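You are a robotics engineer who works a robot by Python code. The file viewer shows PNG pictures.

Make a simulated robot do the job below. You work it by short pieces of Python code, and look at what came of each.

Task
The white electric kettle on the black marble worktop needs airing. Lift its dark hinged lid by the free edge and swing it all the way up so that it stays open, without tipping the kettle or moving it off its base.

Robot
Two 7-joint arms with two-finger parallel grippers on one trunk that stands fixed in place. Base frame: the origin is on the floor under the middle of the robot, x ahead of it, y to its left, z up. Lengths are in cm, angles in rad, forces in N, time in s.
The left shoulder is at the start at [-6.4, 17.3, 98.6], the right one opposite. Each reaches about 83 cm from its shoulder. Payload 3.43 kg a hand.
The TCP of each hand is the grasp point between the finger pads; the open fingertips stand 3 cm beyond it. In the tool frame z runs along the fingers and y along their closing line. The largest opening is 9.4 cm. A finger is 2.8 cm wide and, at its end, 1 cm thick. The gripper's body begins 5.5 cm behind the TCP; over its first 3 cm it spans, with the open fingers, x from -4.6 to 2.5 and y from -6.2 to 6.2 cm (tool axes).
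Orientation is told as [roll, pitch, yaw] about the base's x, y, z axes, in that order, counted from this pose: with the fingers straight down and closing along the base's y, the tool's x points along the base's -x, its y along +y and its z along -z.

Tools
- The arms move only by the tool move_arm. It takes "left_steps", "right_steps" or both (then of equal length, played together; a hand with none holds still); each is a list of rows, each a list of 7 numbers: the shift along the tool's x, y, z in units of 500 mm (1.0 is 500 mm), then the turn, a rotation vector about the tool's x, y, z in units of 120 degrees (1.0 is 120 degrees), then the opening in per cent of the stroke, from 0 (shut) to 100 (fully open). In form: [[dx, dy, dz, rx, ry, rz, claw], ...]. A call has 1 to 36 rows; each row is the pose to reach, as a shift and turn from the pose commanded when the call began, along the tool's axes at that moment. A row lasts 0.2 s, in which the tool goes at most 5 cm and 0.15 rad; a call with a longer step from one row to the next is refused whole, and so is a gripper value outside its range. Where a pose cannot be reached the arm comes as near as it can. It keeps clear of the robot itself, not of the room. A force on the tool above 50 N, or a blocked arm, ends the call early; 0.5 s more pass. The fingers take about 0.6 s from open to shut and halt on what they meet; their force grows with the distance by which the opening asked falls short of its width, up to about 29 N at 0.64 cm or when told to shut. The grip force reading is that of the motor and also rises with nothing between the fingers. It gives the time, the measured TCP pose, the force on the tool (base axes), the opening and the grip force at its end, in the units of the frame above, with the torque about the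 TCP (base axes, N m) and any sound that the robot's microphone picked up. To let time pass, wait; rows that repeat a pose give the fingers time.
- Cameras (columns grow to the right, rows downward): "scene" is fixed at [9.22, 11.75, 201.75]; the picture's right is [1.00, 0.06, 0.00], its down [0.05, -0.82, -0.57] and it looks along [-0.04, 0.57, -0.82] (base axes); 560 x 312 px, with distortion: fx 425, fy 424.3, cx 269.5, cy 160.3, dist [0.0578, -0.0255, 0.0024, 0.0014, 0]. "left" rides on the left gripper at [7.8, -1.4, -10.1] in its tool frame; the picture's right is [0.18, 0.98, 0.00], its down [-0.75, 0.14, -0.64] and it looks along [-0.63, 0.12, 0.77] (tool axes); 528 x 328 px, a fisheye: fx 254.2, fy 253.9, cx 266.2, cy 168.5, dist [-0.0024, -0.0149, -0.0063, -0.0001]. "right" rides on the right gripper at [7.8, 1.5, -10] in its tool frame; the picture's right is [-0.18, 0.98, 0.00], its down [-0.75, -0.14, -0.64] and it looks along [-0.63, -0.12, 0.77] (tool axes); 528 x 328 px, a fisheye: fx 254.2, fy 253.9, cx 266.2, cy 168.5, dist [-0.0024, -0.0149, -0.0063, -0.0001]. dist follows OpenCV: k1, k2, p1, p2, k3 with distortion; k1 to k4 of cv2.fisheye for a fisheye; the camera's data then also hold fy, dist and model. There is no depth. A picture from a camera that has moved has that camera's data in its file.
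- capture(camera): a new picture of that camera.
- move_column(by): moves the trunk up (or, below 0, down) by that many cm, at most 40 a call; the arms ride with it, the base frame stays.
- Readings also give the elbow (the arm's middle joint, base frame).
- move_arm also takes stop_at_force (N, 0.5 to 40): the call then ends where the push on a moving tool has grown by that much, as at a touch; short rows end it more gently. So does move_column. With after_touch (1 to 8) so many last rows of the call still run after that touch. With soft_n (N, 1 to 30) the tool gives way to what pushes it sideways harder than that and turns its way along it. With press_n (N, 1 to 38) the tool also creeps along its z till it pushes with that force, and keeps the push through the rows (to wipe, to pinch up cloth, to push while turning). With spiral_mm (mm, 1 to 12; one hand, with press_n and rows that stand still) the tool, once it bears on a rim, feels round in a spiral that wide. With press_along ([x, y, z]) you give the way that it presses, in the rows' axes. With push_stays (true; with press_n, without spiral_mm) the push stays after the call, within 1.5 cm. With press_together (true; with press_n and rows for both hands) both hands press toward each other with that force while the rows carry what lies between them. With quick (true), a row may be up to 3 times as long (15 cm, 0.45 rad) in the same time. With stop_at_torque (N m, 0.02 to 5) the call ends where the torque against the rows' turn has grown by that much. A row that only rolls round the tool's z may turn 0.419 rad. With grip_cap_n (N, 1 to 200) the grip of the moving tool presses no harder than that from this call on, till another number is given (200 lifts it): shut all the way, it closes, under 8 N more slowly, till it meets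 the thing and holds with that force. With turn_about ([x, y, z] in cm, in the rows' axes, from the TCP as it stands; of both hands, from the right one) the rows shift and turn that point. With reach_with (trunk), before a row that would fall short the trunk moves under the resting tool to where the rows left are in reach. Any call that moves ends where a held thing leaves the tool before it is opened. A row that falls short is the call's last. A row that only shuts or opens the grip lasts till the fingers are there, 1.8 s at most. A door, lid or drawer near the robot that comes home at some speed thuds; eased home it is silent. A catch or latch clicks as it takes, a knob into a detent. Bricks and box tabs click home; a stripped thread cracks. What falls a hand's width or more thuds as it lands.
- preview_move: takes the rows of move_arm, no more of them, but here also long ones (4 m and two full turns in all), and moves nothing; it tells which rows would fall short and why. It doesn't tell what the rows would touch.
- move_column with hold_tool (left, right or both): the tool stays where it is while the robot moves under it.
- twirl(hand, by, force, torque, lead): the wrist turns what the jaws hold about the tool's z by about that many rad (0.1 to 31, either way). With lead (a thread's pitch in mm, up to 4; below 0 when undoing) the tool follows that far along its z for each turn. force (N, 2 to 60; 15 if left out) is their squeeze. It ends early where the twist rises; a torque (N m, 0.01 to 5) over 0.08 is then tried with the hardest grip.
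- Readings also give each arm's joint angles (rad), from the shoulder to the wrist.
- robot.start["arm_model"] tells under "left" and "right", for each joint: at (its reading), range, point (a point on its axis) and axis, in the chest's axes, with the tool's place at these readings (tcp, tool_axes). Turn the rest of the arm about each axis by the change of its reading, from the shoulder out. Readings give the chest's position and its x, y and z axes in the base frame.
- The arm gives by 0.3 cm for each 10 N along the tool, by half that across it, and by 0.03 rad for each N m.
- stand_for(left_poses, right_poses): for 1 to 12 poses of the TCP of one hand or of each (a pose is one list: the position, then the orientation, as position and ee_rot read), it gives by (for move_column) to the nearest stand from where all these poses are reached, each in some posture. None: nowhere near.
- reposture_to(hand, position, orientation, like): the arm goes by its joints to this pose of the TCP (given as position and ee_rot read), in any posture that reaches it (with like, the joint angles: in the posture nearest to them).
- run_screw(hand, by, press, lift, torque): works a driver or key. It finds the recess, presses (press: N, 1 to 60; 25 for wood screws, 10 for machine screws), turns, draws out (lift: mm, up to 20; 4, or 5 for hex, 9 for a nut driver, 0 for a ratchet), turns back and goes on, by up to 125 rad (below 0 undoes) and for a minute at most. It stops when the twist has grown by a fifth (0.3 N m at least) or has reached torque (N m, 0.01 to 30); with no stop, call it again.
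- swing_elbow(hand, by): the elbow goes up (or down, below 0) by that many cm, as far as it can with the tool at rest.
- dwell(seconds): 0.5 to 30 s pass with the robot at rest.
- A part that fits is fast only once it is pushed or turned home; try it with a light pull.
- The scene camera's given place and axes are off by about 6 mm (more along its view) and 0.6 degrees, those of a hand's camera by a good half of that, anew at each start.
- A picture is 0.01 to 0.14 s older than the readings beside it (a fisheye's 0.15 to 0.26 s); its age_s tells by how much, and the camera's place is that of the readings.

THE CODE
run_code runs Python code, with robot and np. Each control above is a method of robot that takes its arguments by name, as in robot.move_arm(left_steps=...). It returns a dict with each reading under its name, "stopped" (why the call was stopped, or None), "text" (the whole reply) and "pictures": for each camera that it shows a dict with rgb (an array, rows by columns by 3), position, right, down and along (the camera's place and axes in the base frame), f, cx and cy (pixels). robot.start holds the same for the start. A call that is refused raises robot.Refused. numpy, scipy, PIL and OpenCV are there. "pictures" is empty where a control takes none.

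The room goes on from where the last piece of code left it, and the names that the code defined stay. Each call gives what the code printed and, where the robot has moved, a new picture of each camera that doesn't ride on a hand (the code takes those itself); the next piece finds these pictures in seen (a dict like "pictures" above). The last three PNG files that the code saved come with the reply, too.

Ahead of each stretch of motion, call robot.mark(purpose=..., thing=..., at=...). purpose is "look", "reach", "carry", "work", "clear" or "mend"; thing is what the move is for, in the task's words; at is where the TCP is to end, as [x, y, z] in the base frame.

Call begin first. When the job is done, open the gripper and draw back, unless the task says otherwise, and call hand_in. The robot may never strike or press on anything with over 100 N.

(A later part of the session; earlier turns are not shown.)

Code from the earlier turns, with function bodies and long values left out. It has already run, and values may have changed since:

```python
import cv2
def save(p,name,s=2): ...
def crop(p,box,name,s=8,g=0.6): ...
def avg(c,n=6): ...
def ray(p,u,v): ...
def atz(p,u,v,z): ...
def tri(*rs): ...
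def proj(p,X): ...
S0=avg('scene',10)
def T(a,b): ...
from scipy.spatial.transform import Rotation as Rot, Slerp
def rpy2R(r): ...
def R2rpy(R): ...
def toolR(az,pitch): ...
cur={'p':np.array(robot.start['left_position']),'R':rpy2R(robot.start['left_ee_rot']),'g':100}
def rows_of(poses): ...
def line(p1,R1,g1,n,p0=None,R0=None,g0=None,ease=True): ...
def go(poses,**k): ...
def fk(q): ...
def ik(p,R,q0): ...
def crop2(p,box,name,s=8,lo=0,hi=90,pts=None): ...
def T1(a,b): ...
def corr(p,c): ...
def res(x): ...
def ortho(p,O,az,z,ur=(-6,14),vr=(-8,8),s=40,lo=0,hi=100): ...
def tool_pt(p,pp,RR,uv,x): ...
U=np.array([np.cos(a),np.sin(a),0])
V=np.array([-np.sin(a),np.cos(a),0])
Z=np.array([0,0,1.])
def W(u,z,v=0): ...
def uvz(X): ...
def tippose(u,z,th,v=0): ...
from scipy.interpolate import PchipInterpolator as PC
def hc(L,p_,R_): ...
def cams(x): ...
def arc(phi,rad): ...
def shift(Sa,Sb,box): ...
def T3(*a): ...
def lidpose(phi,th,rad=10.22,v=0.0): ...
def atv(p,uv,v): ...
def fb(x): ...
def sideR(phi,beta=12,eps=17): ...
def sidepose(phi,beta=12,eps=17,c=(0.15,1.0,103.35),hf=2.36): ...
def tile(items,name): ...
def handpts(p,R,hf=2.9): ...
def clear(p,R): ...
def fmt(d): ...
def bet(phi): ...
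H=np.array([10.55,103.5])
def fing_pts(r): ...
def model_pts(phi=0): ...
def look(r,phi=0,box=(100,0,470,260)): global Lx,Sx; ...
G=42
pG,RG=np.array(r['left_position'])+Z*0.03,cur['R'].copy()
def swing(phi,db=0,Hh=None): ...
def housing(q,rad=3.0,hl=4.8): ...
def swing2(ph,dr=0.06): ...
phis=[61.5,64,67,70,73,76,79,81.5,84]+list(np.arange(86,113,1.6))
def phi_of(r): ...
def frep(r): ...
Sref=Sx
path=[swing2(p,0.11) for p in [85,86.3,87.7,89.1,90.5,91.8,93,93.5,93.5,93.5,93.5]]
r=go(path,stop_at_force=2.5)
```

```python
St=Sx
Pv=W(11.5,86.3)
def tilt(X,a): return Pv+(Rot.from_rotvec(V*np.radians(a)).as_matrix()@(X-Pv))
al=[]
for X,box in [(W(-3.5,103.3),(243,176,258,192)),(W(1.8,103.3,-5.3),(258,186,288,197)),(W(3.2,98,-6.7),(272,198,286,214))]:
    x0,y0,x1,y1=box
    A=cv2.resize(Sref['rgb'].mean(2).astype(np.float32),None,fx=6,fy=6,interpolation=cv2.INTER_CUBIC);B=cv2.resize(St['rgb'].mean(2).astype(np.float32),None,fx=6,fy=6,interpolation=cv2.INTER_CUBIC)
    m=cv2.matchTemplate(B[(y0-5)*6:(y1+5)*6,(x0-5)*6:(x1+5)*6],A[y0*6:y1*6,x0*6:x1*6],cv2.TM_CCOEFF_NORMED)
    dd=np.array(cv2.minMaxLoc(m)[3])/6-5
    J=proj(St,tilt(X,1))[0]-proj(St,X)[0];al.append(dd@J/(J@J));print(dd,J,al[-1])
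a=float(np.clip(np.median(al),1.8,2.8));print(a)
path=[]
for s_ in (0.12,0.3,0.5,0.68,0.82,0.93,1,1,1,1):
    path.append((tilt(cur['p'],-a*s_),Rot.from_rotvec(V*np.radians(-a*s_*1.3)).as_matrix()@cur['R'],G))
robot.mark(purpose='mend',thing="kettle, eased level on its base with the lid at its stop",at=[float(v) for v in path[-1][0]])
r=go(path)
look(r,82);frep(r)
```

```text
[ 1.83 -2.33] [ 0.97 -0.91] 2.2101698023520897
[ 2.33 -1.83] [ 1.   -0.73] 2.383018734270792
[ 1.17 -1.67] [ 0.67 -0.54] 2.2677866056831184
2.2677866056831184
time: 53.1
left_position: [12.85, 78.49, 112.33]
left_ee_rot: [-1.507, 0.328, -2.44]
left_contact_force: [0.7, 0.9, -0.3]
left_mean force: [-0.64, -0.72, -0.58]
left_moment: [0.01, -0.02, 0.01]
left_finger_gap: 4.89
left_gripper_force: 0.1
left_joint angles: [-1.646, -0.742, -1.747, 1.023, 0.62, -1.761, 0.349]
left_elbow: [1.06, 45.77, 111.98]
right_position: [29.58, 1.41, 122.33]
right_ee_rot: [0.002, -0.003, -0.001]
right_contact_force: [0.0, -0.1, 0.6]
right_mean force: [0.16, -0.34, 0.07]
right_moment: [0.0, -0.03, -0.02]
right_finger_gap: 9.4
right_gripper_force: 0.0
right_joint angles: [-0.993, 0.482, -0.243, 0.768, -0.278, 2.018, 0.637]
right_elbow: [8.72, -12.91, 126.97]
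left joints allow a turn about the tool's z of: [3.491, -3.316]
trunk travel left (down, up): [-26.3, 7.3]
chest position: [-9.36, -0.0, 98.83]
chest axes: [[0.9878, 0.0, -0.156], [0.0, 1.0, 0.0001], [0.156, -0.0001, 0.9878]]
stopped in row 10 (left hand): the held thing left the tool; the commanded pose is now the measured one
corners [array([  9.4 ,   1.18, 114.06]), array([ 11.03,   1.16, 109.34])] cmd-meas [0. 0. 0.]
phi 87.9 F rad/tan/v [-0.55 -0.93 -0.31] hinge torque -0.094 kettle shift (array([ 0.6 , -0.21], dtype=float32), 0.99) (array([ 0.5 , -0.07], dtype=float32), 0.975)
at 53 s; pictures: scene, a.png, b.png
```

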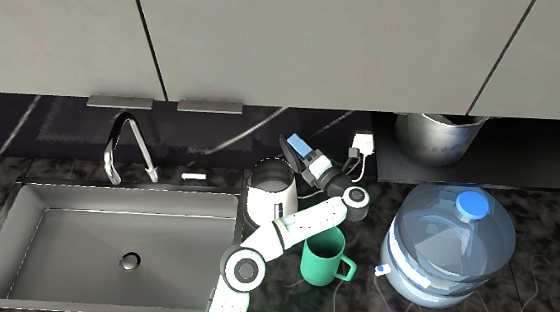

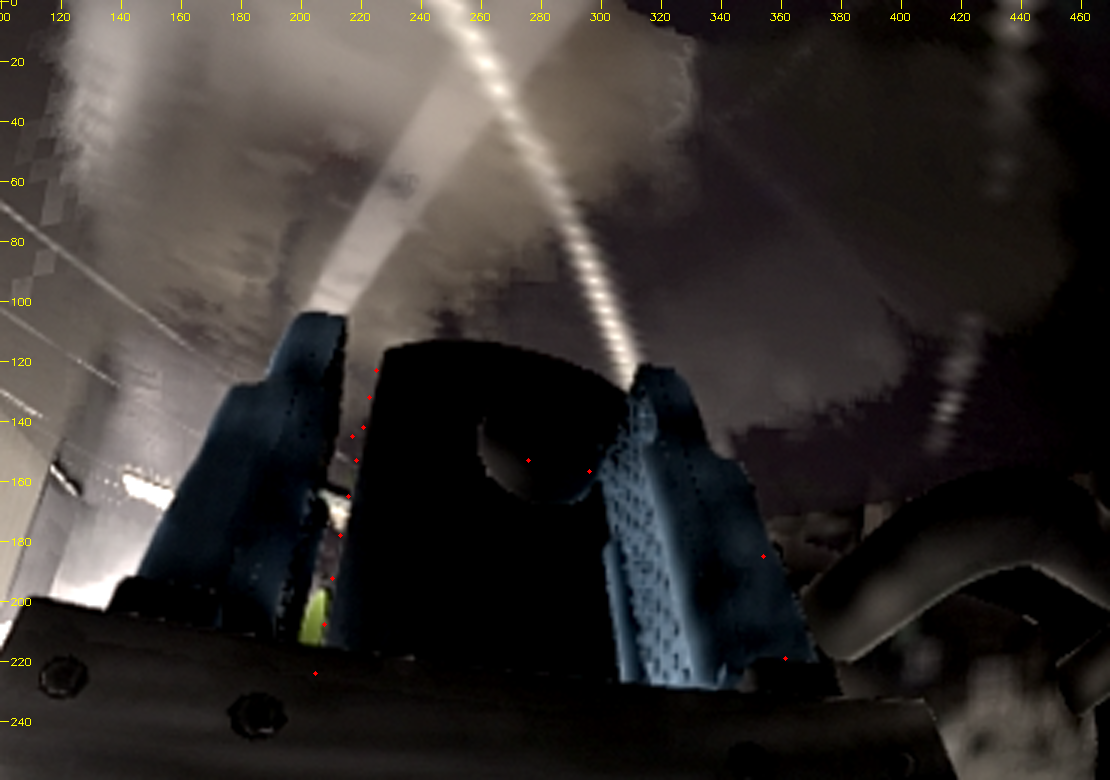

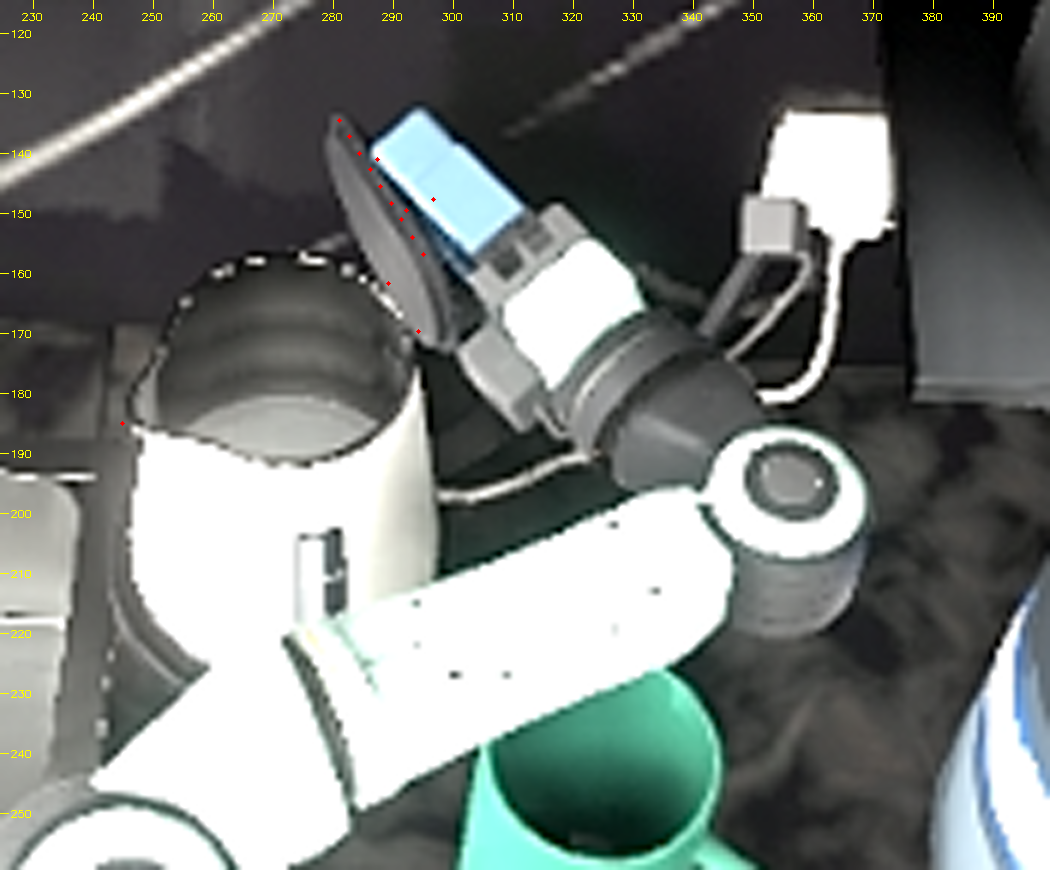

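```python
Sopen,Lopen=Sx,Lx;print(G)
p0,R0_=cur['p'].copy(),cur['R'].copy()
key=np.array([[0,0,0,0],[*(-2.2*V+0.25*U),-3],[*(-5.5*V+0.2*U),-13],[*(-9.5*V-0.8*U+0.7*Z),-25],[2.0,-15,3.5,-38],[0.5,-19,6,-44]])
f=PC([0,3,6,9,13,17],key)
def outp(t):
    k=f(t);return p0+k[:3],Rot.from_euler('z',k[3],degrees=True).as_matrix()@R0_,float(np.interp(t,[0,8,13],[74,74,100]))
ts=[0,0.7,1.8]+list(range(3,16))+[15.9,16.6,17]
path=[outp(t) for t in ts]
Q=Rot.from_rotvec(V*np.radians(82.5)).as_matrix();Hh=W(H[0],H[1])
lid=[W(max(4.6+rr_*np.cos(t),0.2),103.7+0.9*(1-(rr_/5.9)**2),rr_*np.sin(t)) for rr_ in(0,1.5,3,4.5,5.9) for t in np.linspace(0,6.28,30)]+[W(3.1+1.2*np.cos(t),z,1.2*np.sin(t)) for z in(105.5,106.1) for t in np.linspace(0,6.28,12)]
lid=Hh+(np.array(lid)-Hh)@Q.T
ket=np.array([W(4.6+6.3*np.cos(t),103.4,6.3*np.sin(t)) for t in np.linspace(0,6.28,40)]+[W(u,103.9,v) for u in range(10,18) for v in(-1.4,1.4)])
def bd(X,p,R,g):
    h=g*.094/2;Y=(X-p)@R;o=[]
    for lo,hi in[((-1.4,h,-5.5),(1.4,h+1.3,3)),((-1.4,-h-1.3,-5.5),(1.4,-h,3)),((-4.6,-6.2,-8.5),(2.5,6.2,-5.5))]:
        o.append(np.linalg.norm(np.maximum(np.maximum(np.array(lo)-Y,Y-np.array(hi)),0),axis=1).min())
    return np.array(o)
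q=np.array(r['left_joint angles'])
for t,(p,R,g) in zip(ts,path):
    q,e=ik(p,R,q);A,B=housing(q);dd=lambda X:round(np.min(np.linalg.norm(np.maximum(np.array([30,65.6,118.8])-X,0),axis=1)),1)
    print(t,'lid',bd(lid,p,R,g),'kettle',bd(ket,p,R,g),'shelf',dd(A),dd(B),'mug',fmt(clear(p,R))['mug'])
print(robot.preview_move(left_steps=rows_of(path))['text'])
look(r,82)
```

```text
42
0 lid [0.43 1.25 1.74] kettle [ 3.3  11.12  4.08] shelf 2.2 2.9 mug 7.9
0.7 lid [0.52 1.22 2.16] kettle [ 3.35 11.13  4.39] shelf 2.2 2.6 mug 7.7
1.8 lid [0.68 1.23 2.9 ] kettle [ 3.37 11.17  4.93] shelf 2.7 2.2 mug 7.1
3 lid [0.79 1.22 3.81] kettle [ 3.31 11.11  5.64] shelf 3.4 1.8 mug 6.4
4 lid [1.19 1.23 4.69] kettle [ 3.36 11.09  6.27] shelf 4.5 1.5 mug 5.8
5 lid [1.38 1.29 5.67] kettle [ 3.76 11.16  6.95] shelf 6.2 1.3 mug 5.1
6 lid [1.67 1.42 6.69] kettle [ 4.44 11.33  7.7 ] shelf 7.9 1.3 mug 4.7
7 lid [2.09 1.74 7.82] kettle [ 5.24 11.71  8.51] shelf 9.7 1.7 mug 4.6
8 lid [2.37 2.72 9.06] kettle [ 6.03 12.1   9.48] shelf 11.8 2.5 mug 4.9
9 lid [ 3.07  3.95 10.32] kettle [ 6.67 12.77 10.41] shelf 14.0 3.6 mug 5.1
10 lid [ 3.95  5.32 11.66] kettle [ 7.32 13.62 11.33] shelf 16.3 5.5 mug 5.6
11 lid [ 5.14  6.95 13.17] kettle [ 8.09 14.69 12.39] shelf 19.0 8.0 mug 6.3
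12 lid [ 6.49  8.68 14.69] kettle [ 8.99 15.89 13.55] shelf 21.5 10.5 mug 7.2
13 lid [ 7.76 10.26 16.05] kettle [ 9.86 17.03 14.67] shelf 23.6 12.5 mug 8.2
14 lid [ 8.9  11.52 17.21] kettle [10.81 17.89 15.68] shelf 25.2 14.2 mug 9.1
15 lid [ 9.99 12.71 18.29] kettle [11.71 18.73 16.67] shelf 26.7 15.7 mug 10.0
15.9 lid [10.88 13.69 19.17] kettle [12.51 19.48 17.51] shelf 27.9 16.9 mug 10.8
16.6 lid [11.5  14.4  19.77] kettle [13.09 20.04 18.11] shelf 28.7 17.7 mug 11.4
17 lid [11.81 14.77 20.08] kettle [13.39 20.34 18.42] shelf 29.1 18.1 mug 11.8
every row is in reach
corners [array([  9.4 ,   1.18, 114.06]), array([ 11.03,   1.16, 109.34])] cmd-meas [0. 0. 0.]
at 53 s; pictures: scene, a.png, b.png
```

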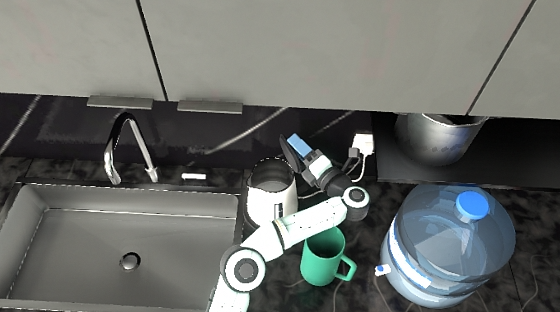

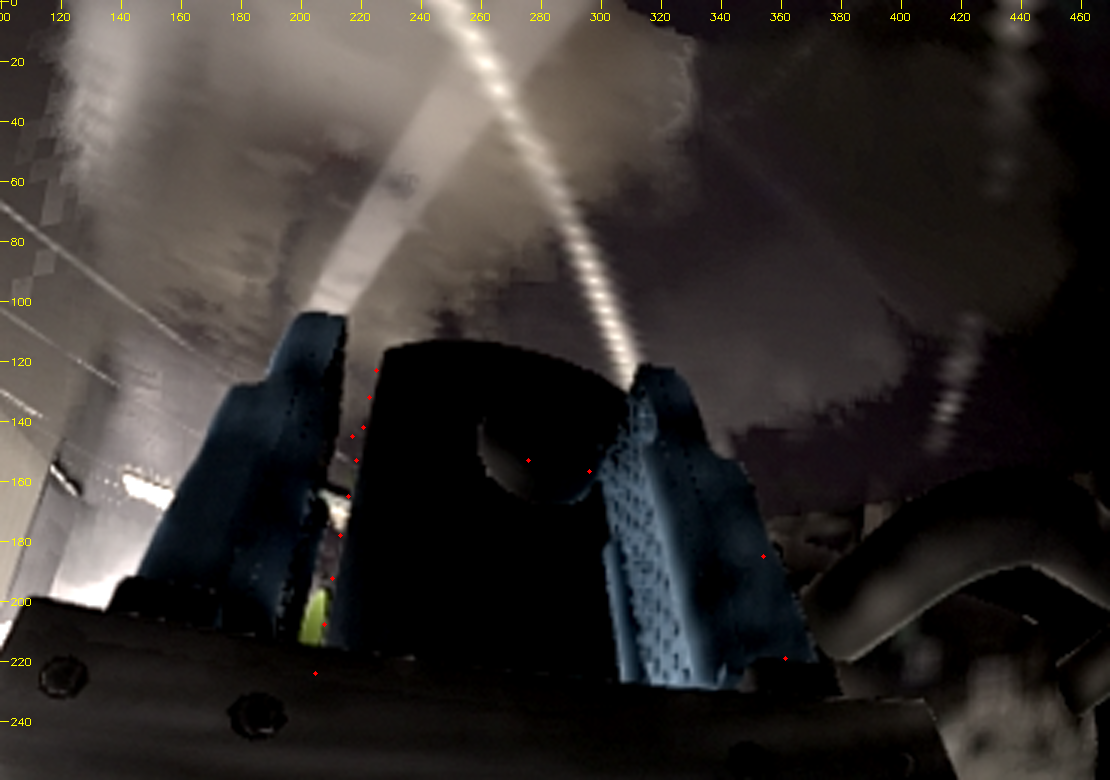

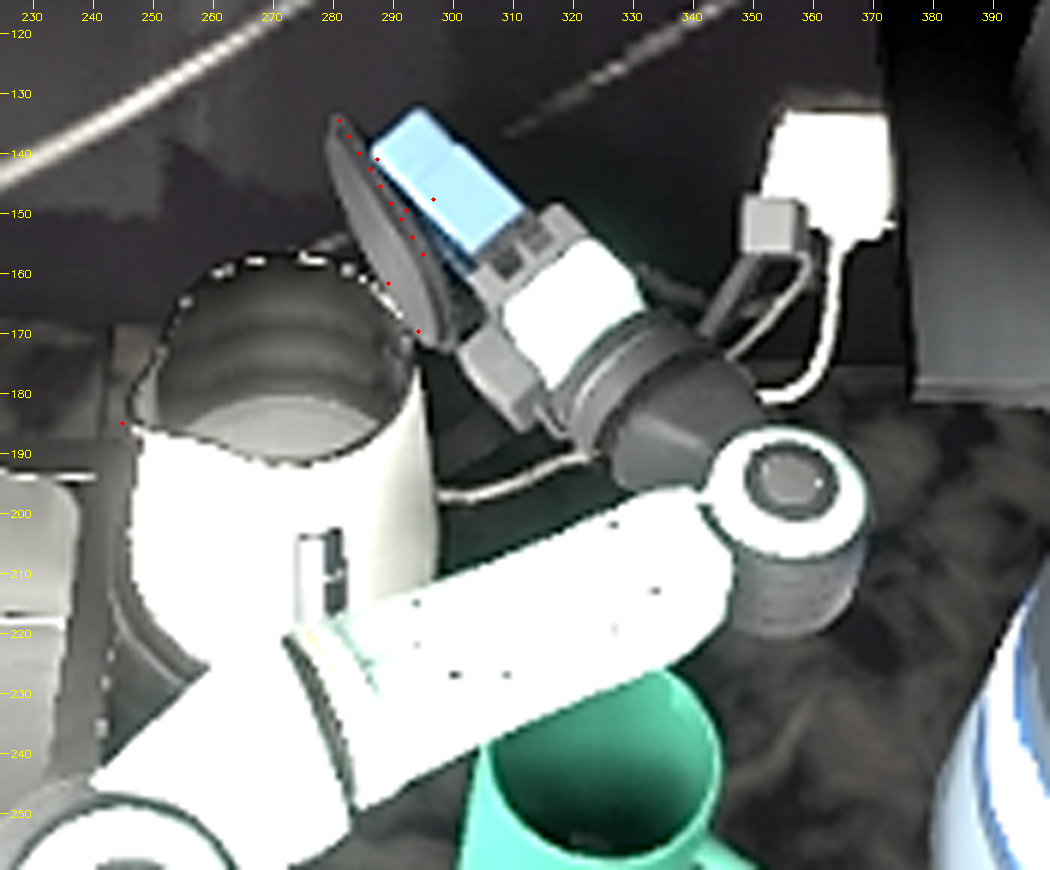

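```python
key=np.array([[0,0,0,0],[*(-2.2*V+0.25*U),-6],[*(-5.5*V+0.0*U),-18],[*(-9.5*V-1.0*U+0.7*Z),-30],[2.0,-15,3.5,-40],[0.5,-19,6,-44]])
f=PC([0,3,6,9,13,17],key)
path=[outp(t) for t in ts]
q=np.array(r['left_joint angles']);ml=[];ms=[]
for t,(p,R,g) in zip(ts,path):
    q,e=ik(p,R,q);A,B=housing(q);ml.append(bd(lid,p,R,g).min());ms.append(min(dd(A),dd(B)))
print(np.array(ml),np.array(ms))
assert min(ml)>0.35 and min(ms)>1.6
robot.mark(purpose='clear',thing="kettle's open lid",at=[float(v) for v in path[-1][0]])
r=go(path)
look(r,82,box=(0,0,528,260))
print([shift(S0,Sx,b) for b in [(240,190,300,215),(300,220,350,270),(440,180,520,250),(395,115,490,165)]])
```

```text
[ 0.43  0.56  0.78  0.93  1.27  1.34  1.45  1.71  2.43  3.14  4.02  5.21
  6.54  7.79  8.91 10.   10.88 11.5  11.81] [ 2.2  2.4  2.4  2.1  2.   2.   2.1  3.2  3.5  4.8  6.7  8.9 11.1 13.
 14.5 15.9 17.  17.7 18.1]
time: 57.7
left_position: [13.38, 59.52, 118.31]
left_ee_rot: [-1.508, 0.326, 3.08]
left_contact_force: [0.4, 0.8, 0.3]
left_moment: [0.03, -0.01, -0.02]
left_finger_gap: 9.36
left_gripper_force: 0.0
left_joint angles: [-0.696, -0.796, -0.674, 2.169, 0.801, -1.606, 0.37]
left_elbow: [-18.35, 40.18, 118.27]
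right_position: [29.58, 1.41, 122.33]
right_ee_rot: [0.0, -0.003, -0.001]
right_contact_force: [0.2, -0.4, 0.9]
right_moment: [-0.03, 0.0, 0.04]
right_finger_gap: 9.4
right_gripper_force: 0.1
right_joint angles: [-0.993, 0.482, -0.243, 0.764, -0.278, 2.021, 0.637]
right_elbow: [8.79, -12.82, 126.55]
left joints allow a turn about the tool's z of: [3.84, -3.316]
trunk travel left (down, up): [-26.3, 7.3]
chest position: [-9.37, 0.01, 98.79]
chest axes: [[0.9877, 0.0, -0.1562], [0.0, 1.0, 0.0], [0.1562, 0.0, 0.9877]]
corners [array([  2.6 , -14.04, 122.16]), array([  4.81, -16.18, 113.21])] cmd-meas [-0.04 -0.01  0.02]
[(array([ 0.36, -0.48], dtype=float32), 0.825), (array([ 9.77, 11.35], dtype=float32), 0.241), (array([ 0.08, -0.  ], dtype=float32), 0.998), (array([ 0.05, -0.02], dtype=float32), 0.996)]
at 58 s; pictures: scene, a.png, b.png
```

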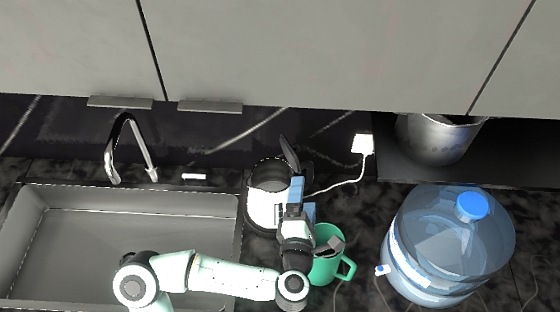

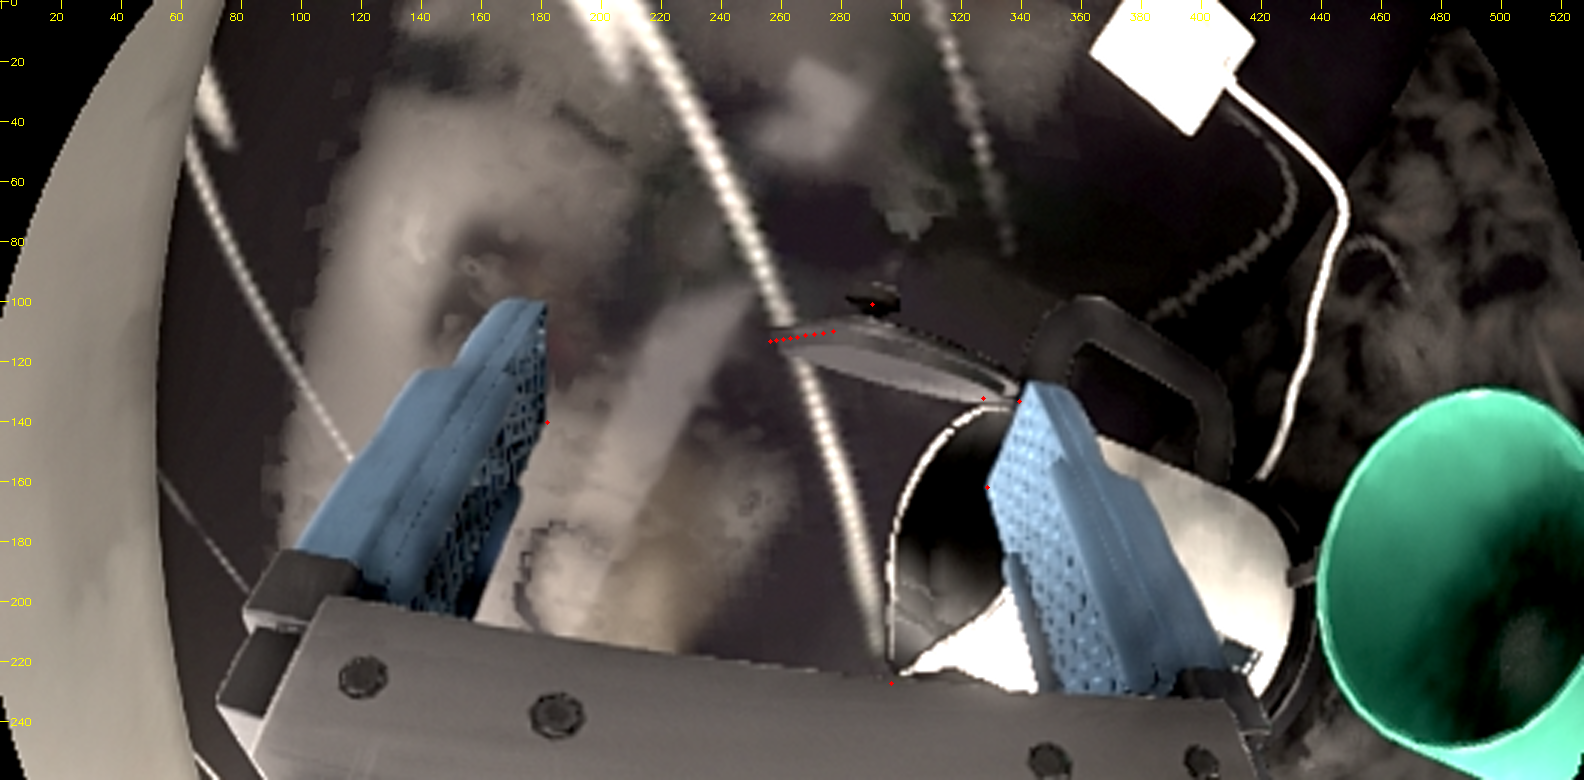

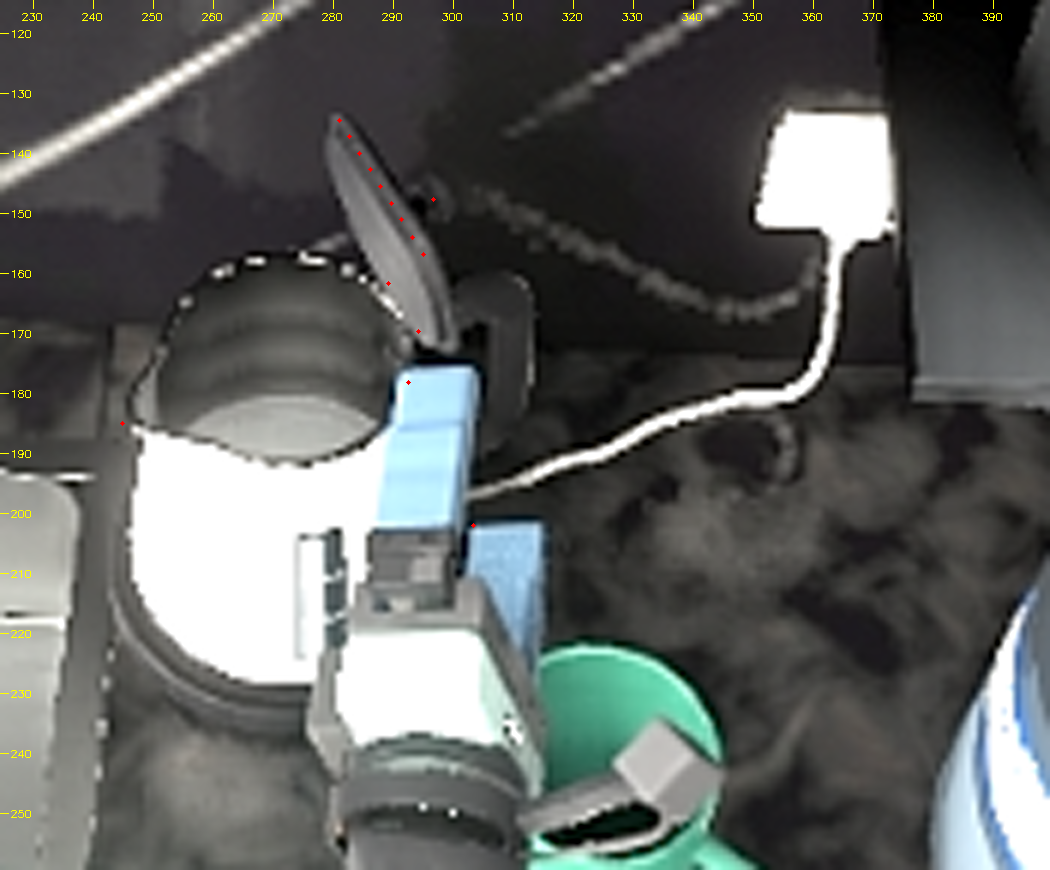

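```python
Sfin=Sx
Rp=cur['R'].copy();off=Rp@np.array([1.4,5.2,2.9])
print(uvz(cur['p']+off))
k0=uvz(cur['p']+off)
f=PC([0,5,9,11],np.array([k0,[5.6,-7.5,112.7],[6.7,-1.0,112.7],[7.7,0,112.7]]))
path=[(W(k[0],k[2],k[1])-off,Rp,100) for k in f([0.3,1,2,3,4,5,6,7,8,9,10,10.7,11])]
print([round(bd(lid,p,R,g).min(),1) for p,R,g in path],[round(bd(ket,p,R,g).min(),1) for p,R,g in path],[fmt(clear(p,R))['shelf'] for p,R,g in path],[fmt(clear(p,R))['mug'] for p,R,g in path])
pv=robot.preview_move(left_steps=rows_of(path))['text'];print(pv)
assert 'every row' in pv and min(bd(lid,p,R,g).min() for p,R,g in path)>1.0 and min(clear(p,R)['shelf'] for p,R,g in path)>3
robot.mark(purpose='reach',thing="underside of the lid's free edge",at=[float(v) for v in path[-1][0]])
r=go(path)
path=[(W(u,112.7)-off,Rp,100) for u in [7.95,8.2,8.4]+list(np.arange(8.55,10.7,0.13))]
robot.mark(purpose='work',thing="kettle's lid, pressed lightly to its open stop",at=[float(v) for v in path[-1][0]])
r=go(path,stop_at_force=1.5)
print('pusher',uvz(np.array(r['left_position'])+rpy2R(r['left_ee_rot'])@np.array([1.4,5.2,2.9])))
look(r,82,box=(0,0,528,260))
print(shift(Sfin,Sx,(242,154,262,198)))
```

```text
[  7.05 -17.86 113.69]
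[np.float64(11.3), np.float64(10.0), np.float64(8.5), np.float64(7.0), np.float64(5.5), np.float64(4.4), np.float64(3.8), np.float64(3.6), np.float64(3.2), np.float64(2.8), np.float64(2.4), np.float64(2.1), np.float64(1.9)] [np.float64(12.8), np.float64(11.5), np.float64(9.9), np.float64(8.7), np.float64(7.9), np.float64(7.6), np.float64(7.8), np.float64(7.9), np.float64(7.7), np.float64(7.4), np.float64(7.1), np.float64(7.0), np.float64(7.0)] [14.7, 15.5, 15.0, 14.8, 14.7, 14.7, 14.9, 15.1, 15.4, 15.5, 15.5, 15.3, 15.2] [11.8, 12.0, 12.1, 12.0, 12.1, 12.5, 13.0, 13.4, 13.9, 14.3, 14.5, 14.5, 14.5]
every row is in reach
time: 60.6
left_position: [5.12, 75.28, 117.33]
left_ee_rot: [-1.508, 0.326, 3.08]
left_contact_force: [-0.7, 0.6, 0.7]
left_moment: [-0.04, -0.01, -0.02]
left_finger_gap: 9.36
left_gripper_force: 0.1
left_joint angles: [-0.679, -0.997, -0.892, 1.82, 0.625, -1.124, 0.157]
left_elbow: [-22.6, 41.21, 113.27]
right_position: [29.59, 1.42, 122.33]
right_ee_rot: [0.0, -0.003, -0.001]
right_contact_force: [0.6, -0.3, -0.5]
right_moment: [-0.01, 0.04, 0.0]
right_finger_gap: 9.4
right_gripper_force: 0.1
right_joint angles: [-0.993, 0.482, -0.243, 0.766, -0.278, 2.019, 0.637]
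right_elbow: [8.79, -13.05, 126.83]
left joints allow a turn about the tool's z of: [4.538, -3.491]
trunk travel left (down, up): [-26.3, 7.3]
chest position: [-9.36, 0.01, 98.82]
chest axes: [[0.9877, 0.0, -0.1561], [0.0, 1.0, 0.0], [0.1561, 0.0, 0.9877]]
time: 62.8
left_position: [6.16, 75.95, 117.28]
left_ee_rot: [-1.508, 0.324, 3.08]
left_contact_force: [-0.7, -0.5, -0.2]
left_moment: [0.0, 0.04, 0.02]
left_finger_gap: 9.36
left_gripper_force: 0.2
left_joint angles: [-0.723, -0.988, -0.909, 1.787, 0.614, -1.131, 0.148]
left_elbow: [-21.65, 42.0, 113.01]
right_position: [29.57, 1.41, 122.34]
right_ee_rot: [0.002, -0.003, -0.001]
right_contact_force: [-0.1, 0.2, -1.1]
right_moment: [0.03, 0.03, -0.01]
right_finger_gap: 9.4
right_gripper_force: 0.1
right_joint angles: [-0.993, 0.48, -0.243, 0.771, -0.278, 2.016, 0.639]
right_elbow: [8.79, -13.05, 126.83]
left joints allow a turn about the tool's z of: [4.363, -3.491]
trunk travel left (down, up): [-26.3, 7.3]
chest position: [-9.36, 0.01, 98.87]
chest axes: [[0.9878, 0.0, -0.1557], [0.0, 1.0, 0.0], [0.1557, 0.0, 0.9878]]
stopped in row 8 (left hand): the force on the tool changed by as much as was asked; the commanded pose now lies on the row's line, as far along as the tool got
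pusher [  8.88   0.04 112.63]
corners [array([  4.41,   3.81, 121.13]), array([  6.61,   1.68, 112.18])] cmd-meas [0. 0. 0.]
(array([-9.68, 14.21], dtype=float32), 0.45)
at 63 s; pictures: scene, a.png, b.png
```

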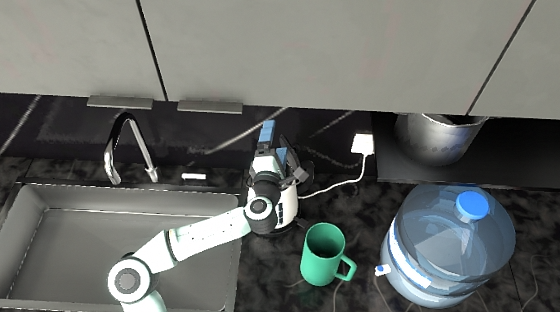

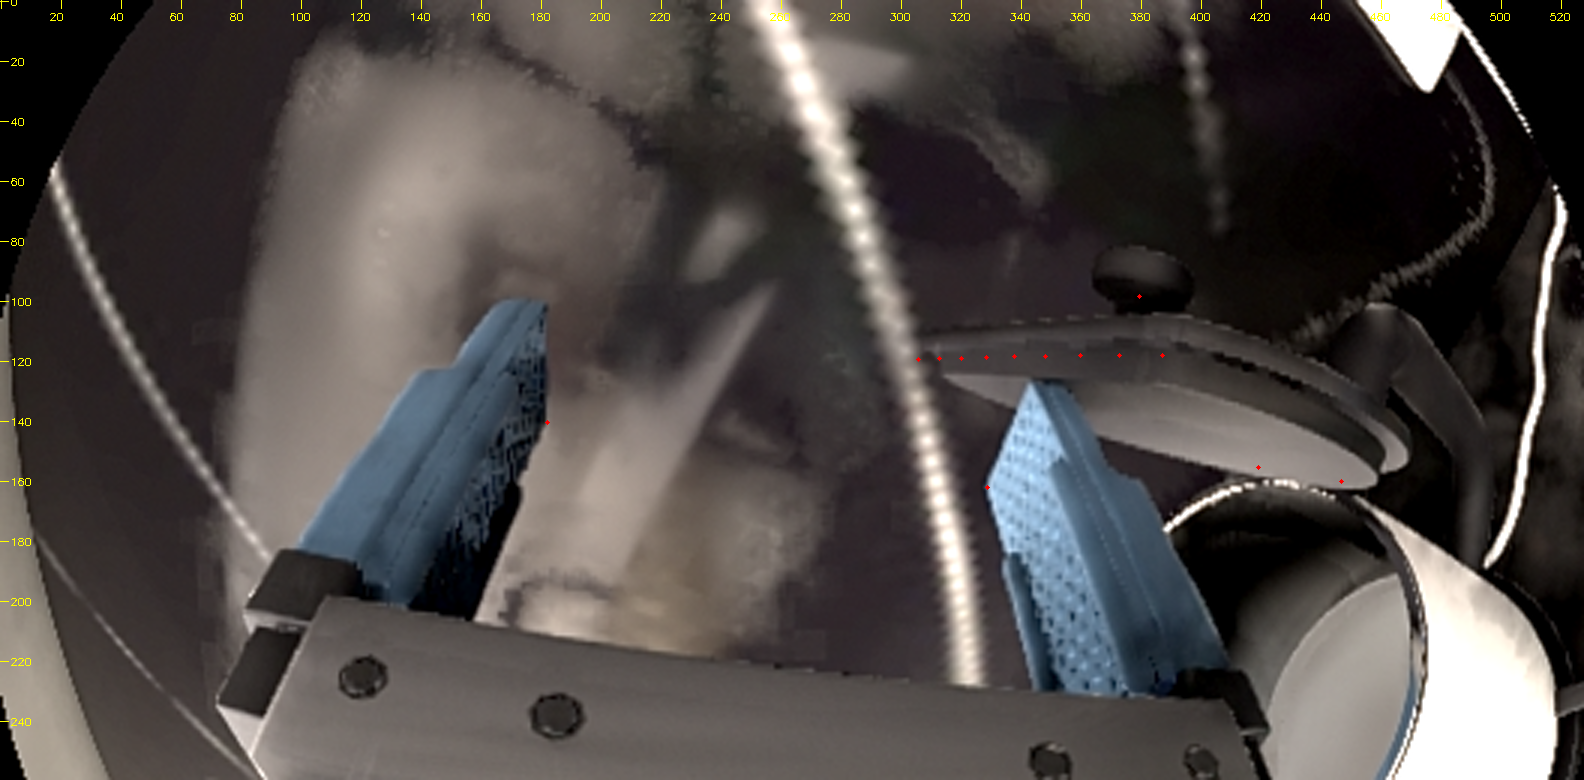

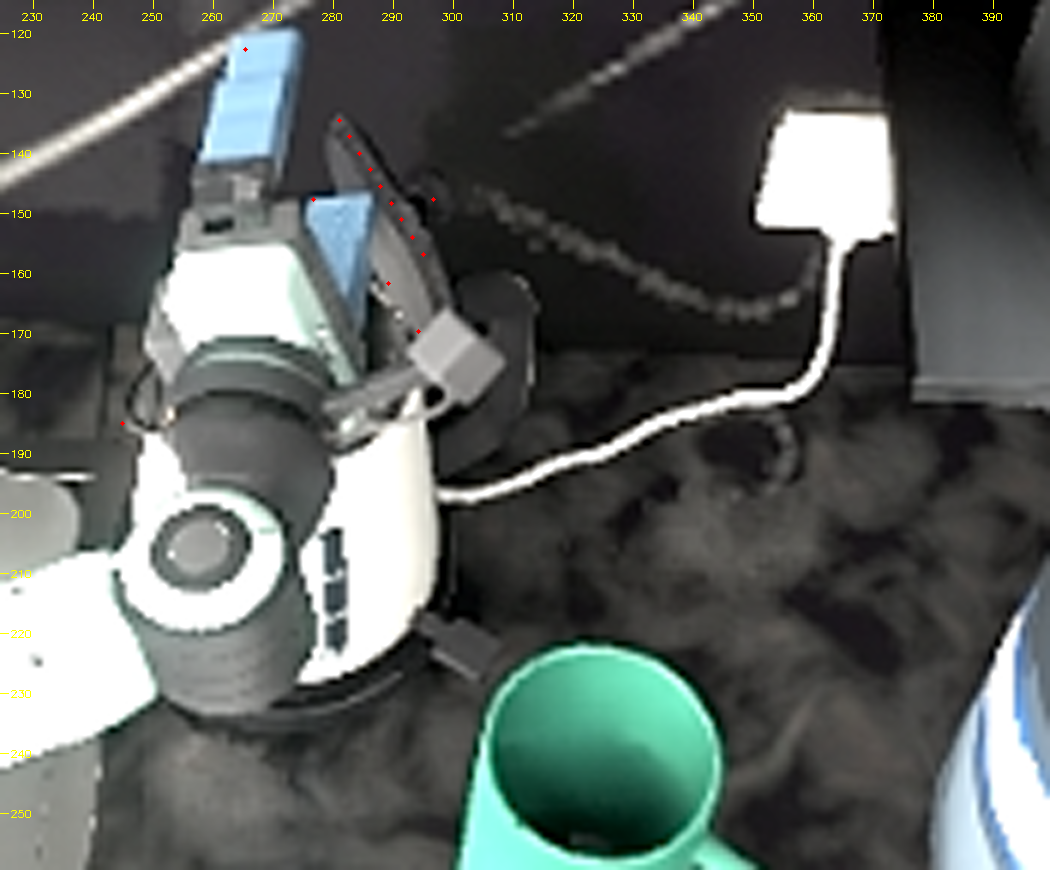

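```python
print('lid shift',shift(Sfin,Sx,(277,130,300,145)))
sh=shift(Sfin,Sx,(277,130,300,145))[0]
assert np.linalg.norm(sh)<0.8
k0=uvz(cur['p']+off)
f=PC([0,2,6,11],np.array([k0,[6.8,-1.2,112.9],[0.5,-8,114.5],[-5,-14,116.5]]))
path=[(W(k[0],k[2],k[1])-off,cur['R'],100) for k in f([0.5,1.3,2.2,3.2,4.2,5.2,6.2,7.2,8.2,9.2,10.1,10.7,11])]
pv=robot.preview_move(left_steps=rows_of(path))['text'];print(pv,path[-1][0]);assert 'every row' in pv
robot.mark(purpose='clear',thing="kettle's open lid",at=[float(v) for v in path[-1][0]])
r=go(path)
Sa=avg('scene',6)
robot.dwell(seconds=2.0)
Sb=avg('scene',6)
print('lid vs release',shift(Sfin,Sb,(277,130,302,170)),'after wait',shift(Sa,Sb,(277,130,302,170)))
print([shift(S0,Sb,b) for b in [(268,198,300,236),(300,218,350,270),(440,180,520,250)]])
tile([(S0,(230,120,330,250),6,0,200),(Sb,(230,120,330,250),6,0,200)],'a.png')
save(robot.capture(camera='left')['pictures']['left'],'b.png')
```

```text
lid shift (array([0.03, 0.05], dtype=float32), 0.972)
every row is in reach [  0.96  56.91 121.14]
time: 65.7
left_position: [0.85, 56.94, 121.16]
left_ee_rot: [-1.51, 0.326, 3.078]
left_contact_force: [0.0, 0.0, 0.1]
left_moment: [-0.02, -0.01, 0.02]
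left_finger_gap: 9.36
left_gripper_force: 0.1
left_joint angles: [-0.344, -1.119, -0.356, 2.328, 0.951, -1.456, 0.152]
left_elbow: [-29.61, 32.89, 114.8]
right_position: [29.59, 1.4, 122.34]
right_ee_rot: [0.002, -0.003, -0.001]
right_contact_force: [0.5, 0.4, -0.4]
right_moment: [0.04, -0.03, -0.01]
right_finger_gap: 9.4
right_gripper_force: 0.0
right_joint angles: [-0.993, 0.482, -0.243, 0.763, -0.278, 2.021, 0.637]
right_elbow: [8.45, -12.8, 126.66]
left joints allow a turn about the tool's z of: [6.283, -3.316]
trunk travel left (down, up): [-26.3, 7.3]
chest position: [-9.37, -0.0, 98.8]
chest axes: [[0.9877, 0.0, -0.1563], [0.0, 1.0, 0.0001], [0.1563, -0.0001, 0.9877]]
lid vs release (array([ 0.15, -0.05], dtype=float32), 0.972) after wait (array([-0., -0.], dtype=float32), 1.0)
[(array([ 0.56, -0.44], dtype=float32), 0.97), (array([0.08, 0.05], dtype=float32), 0.983), (array([ 0.06, -0.02], dtype=float32), 0.999)]
at 68 s; pictures: scene, a.png, b.png
```

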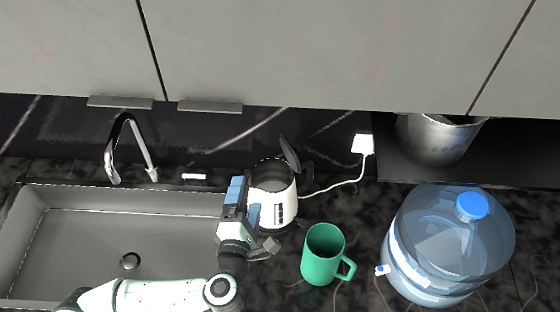

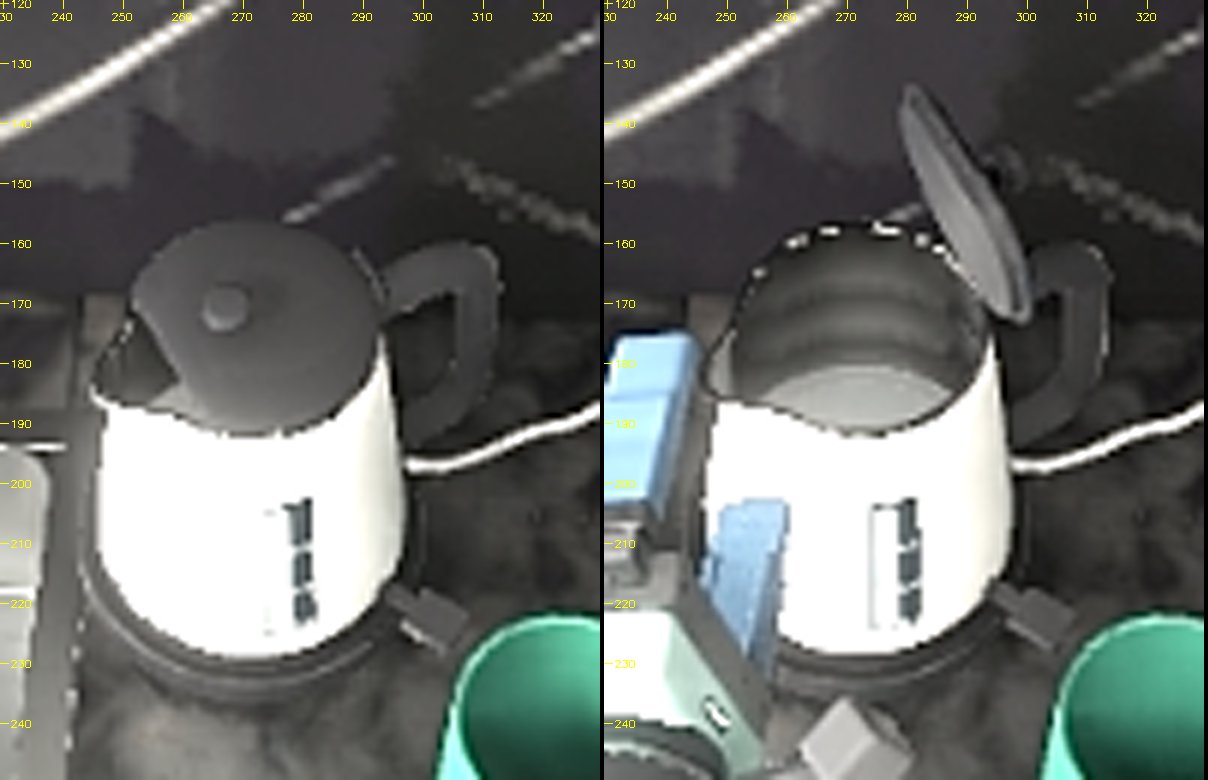

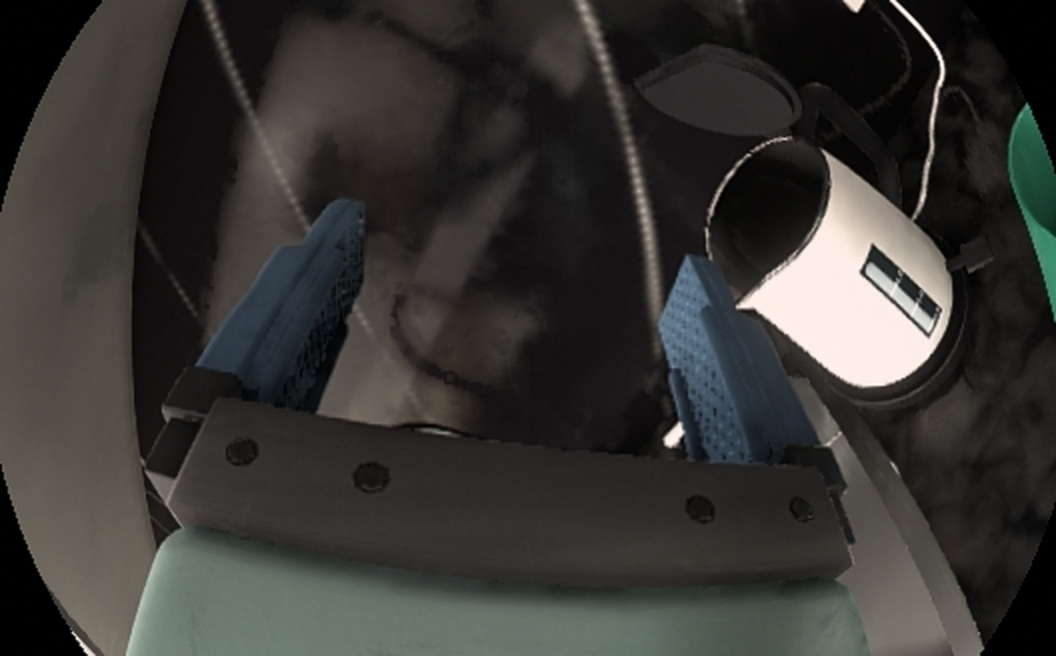

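Request:
hand_in()

```text
Handed in.
```

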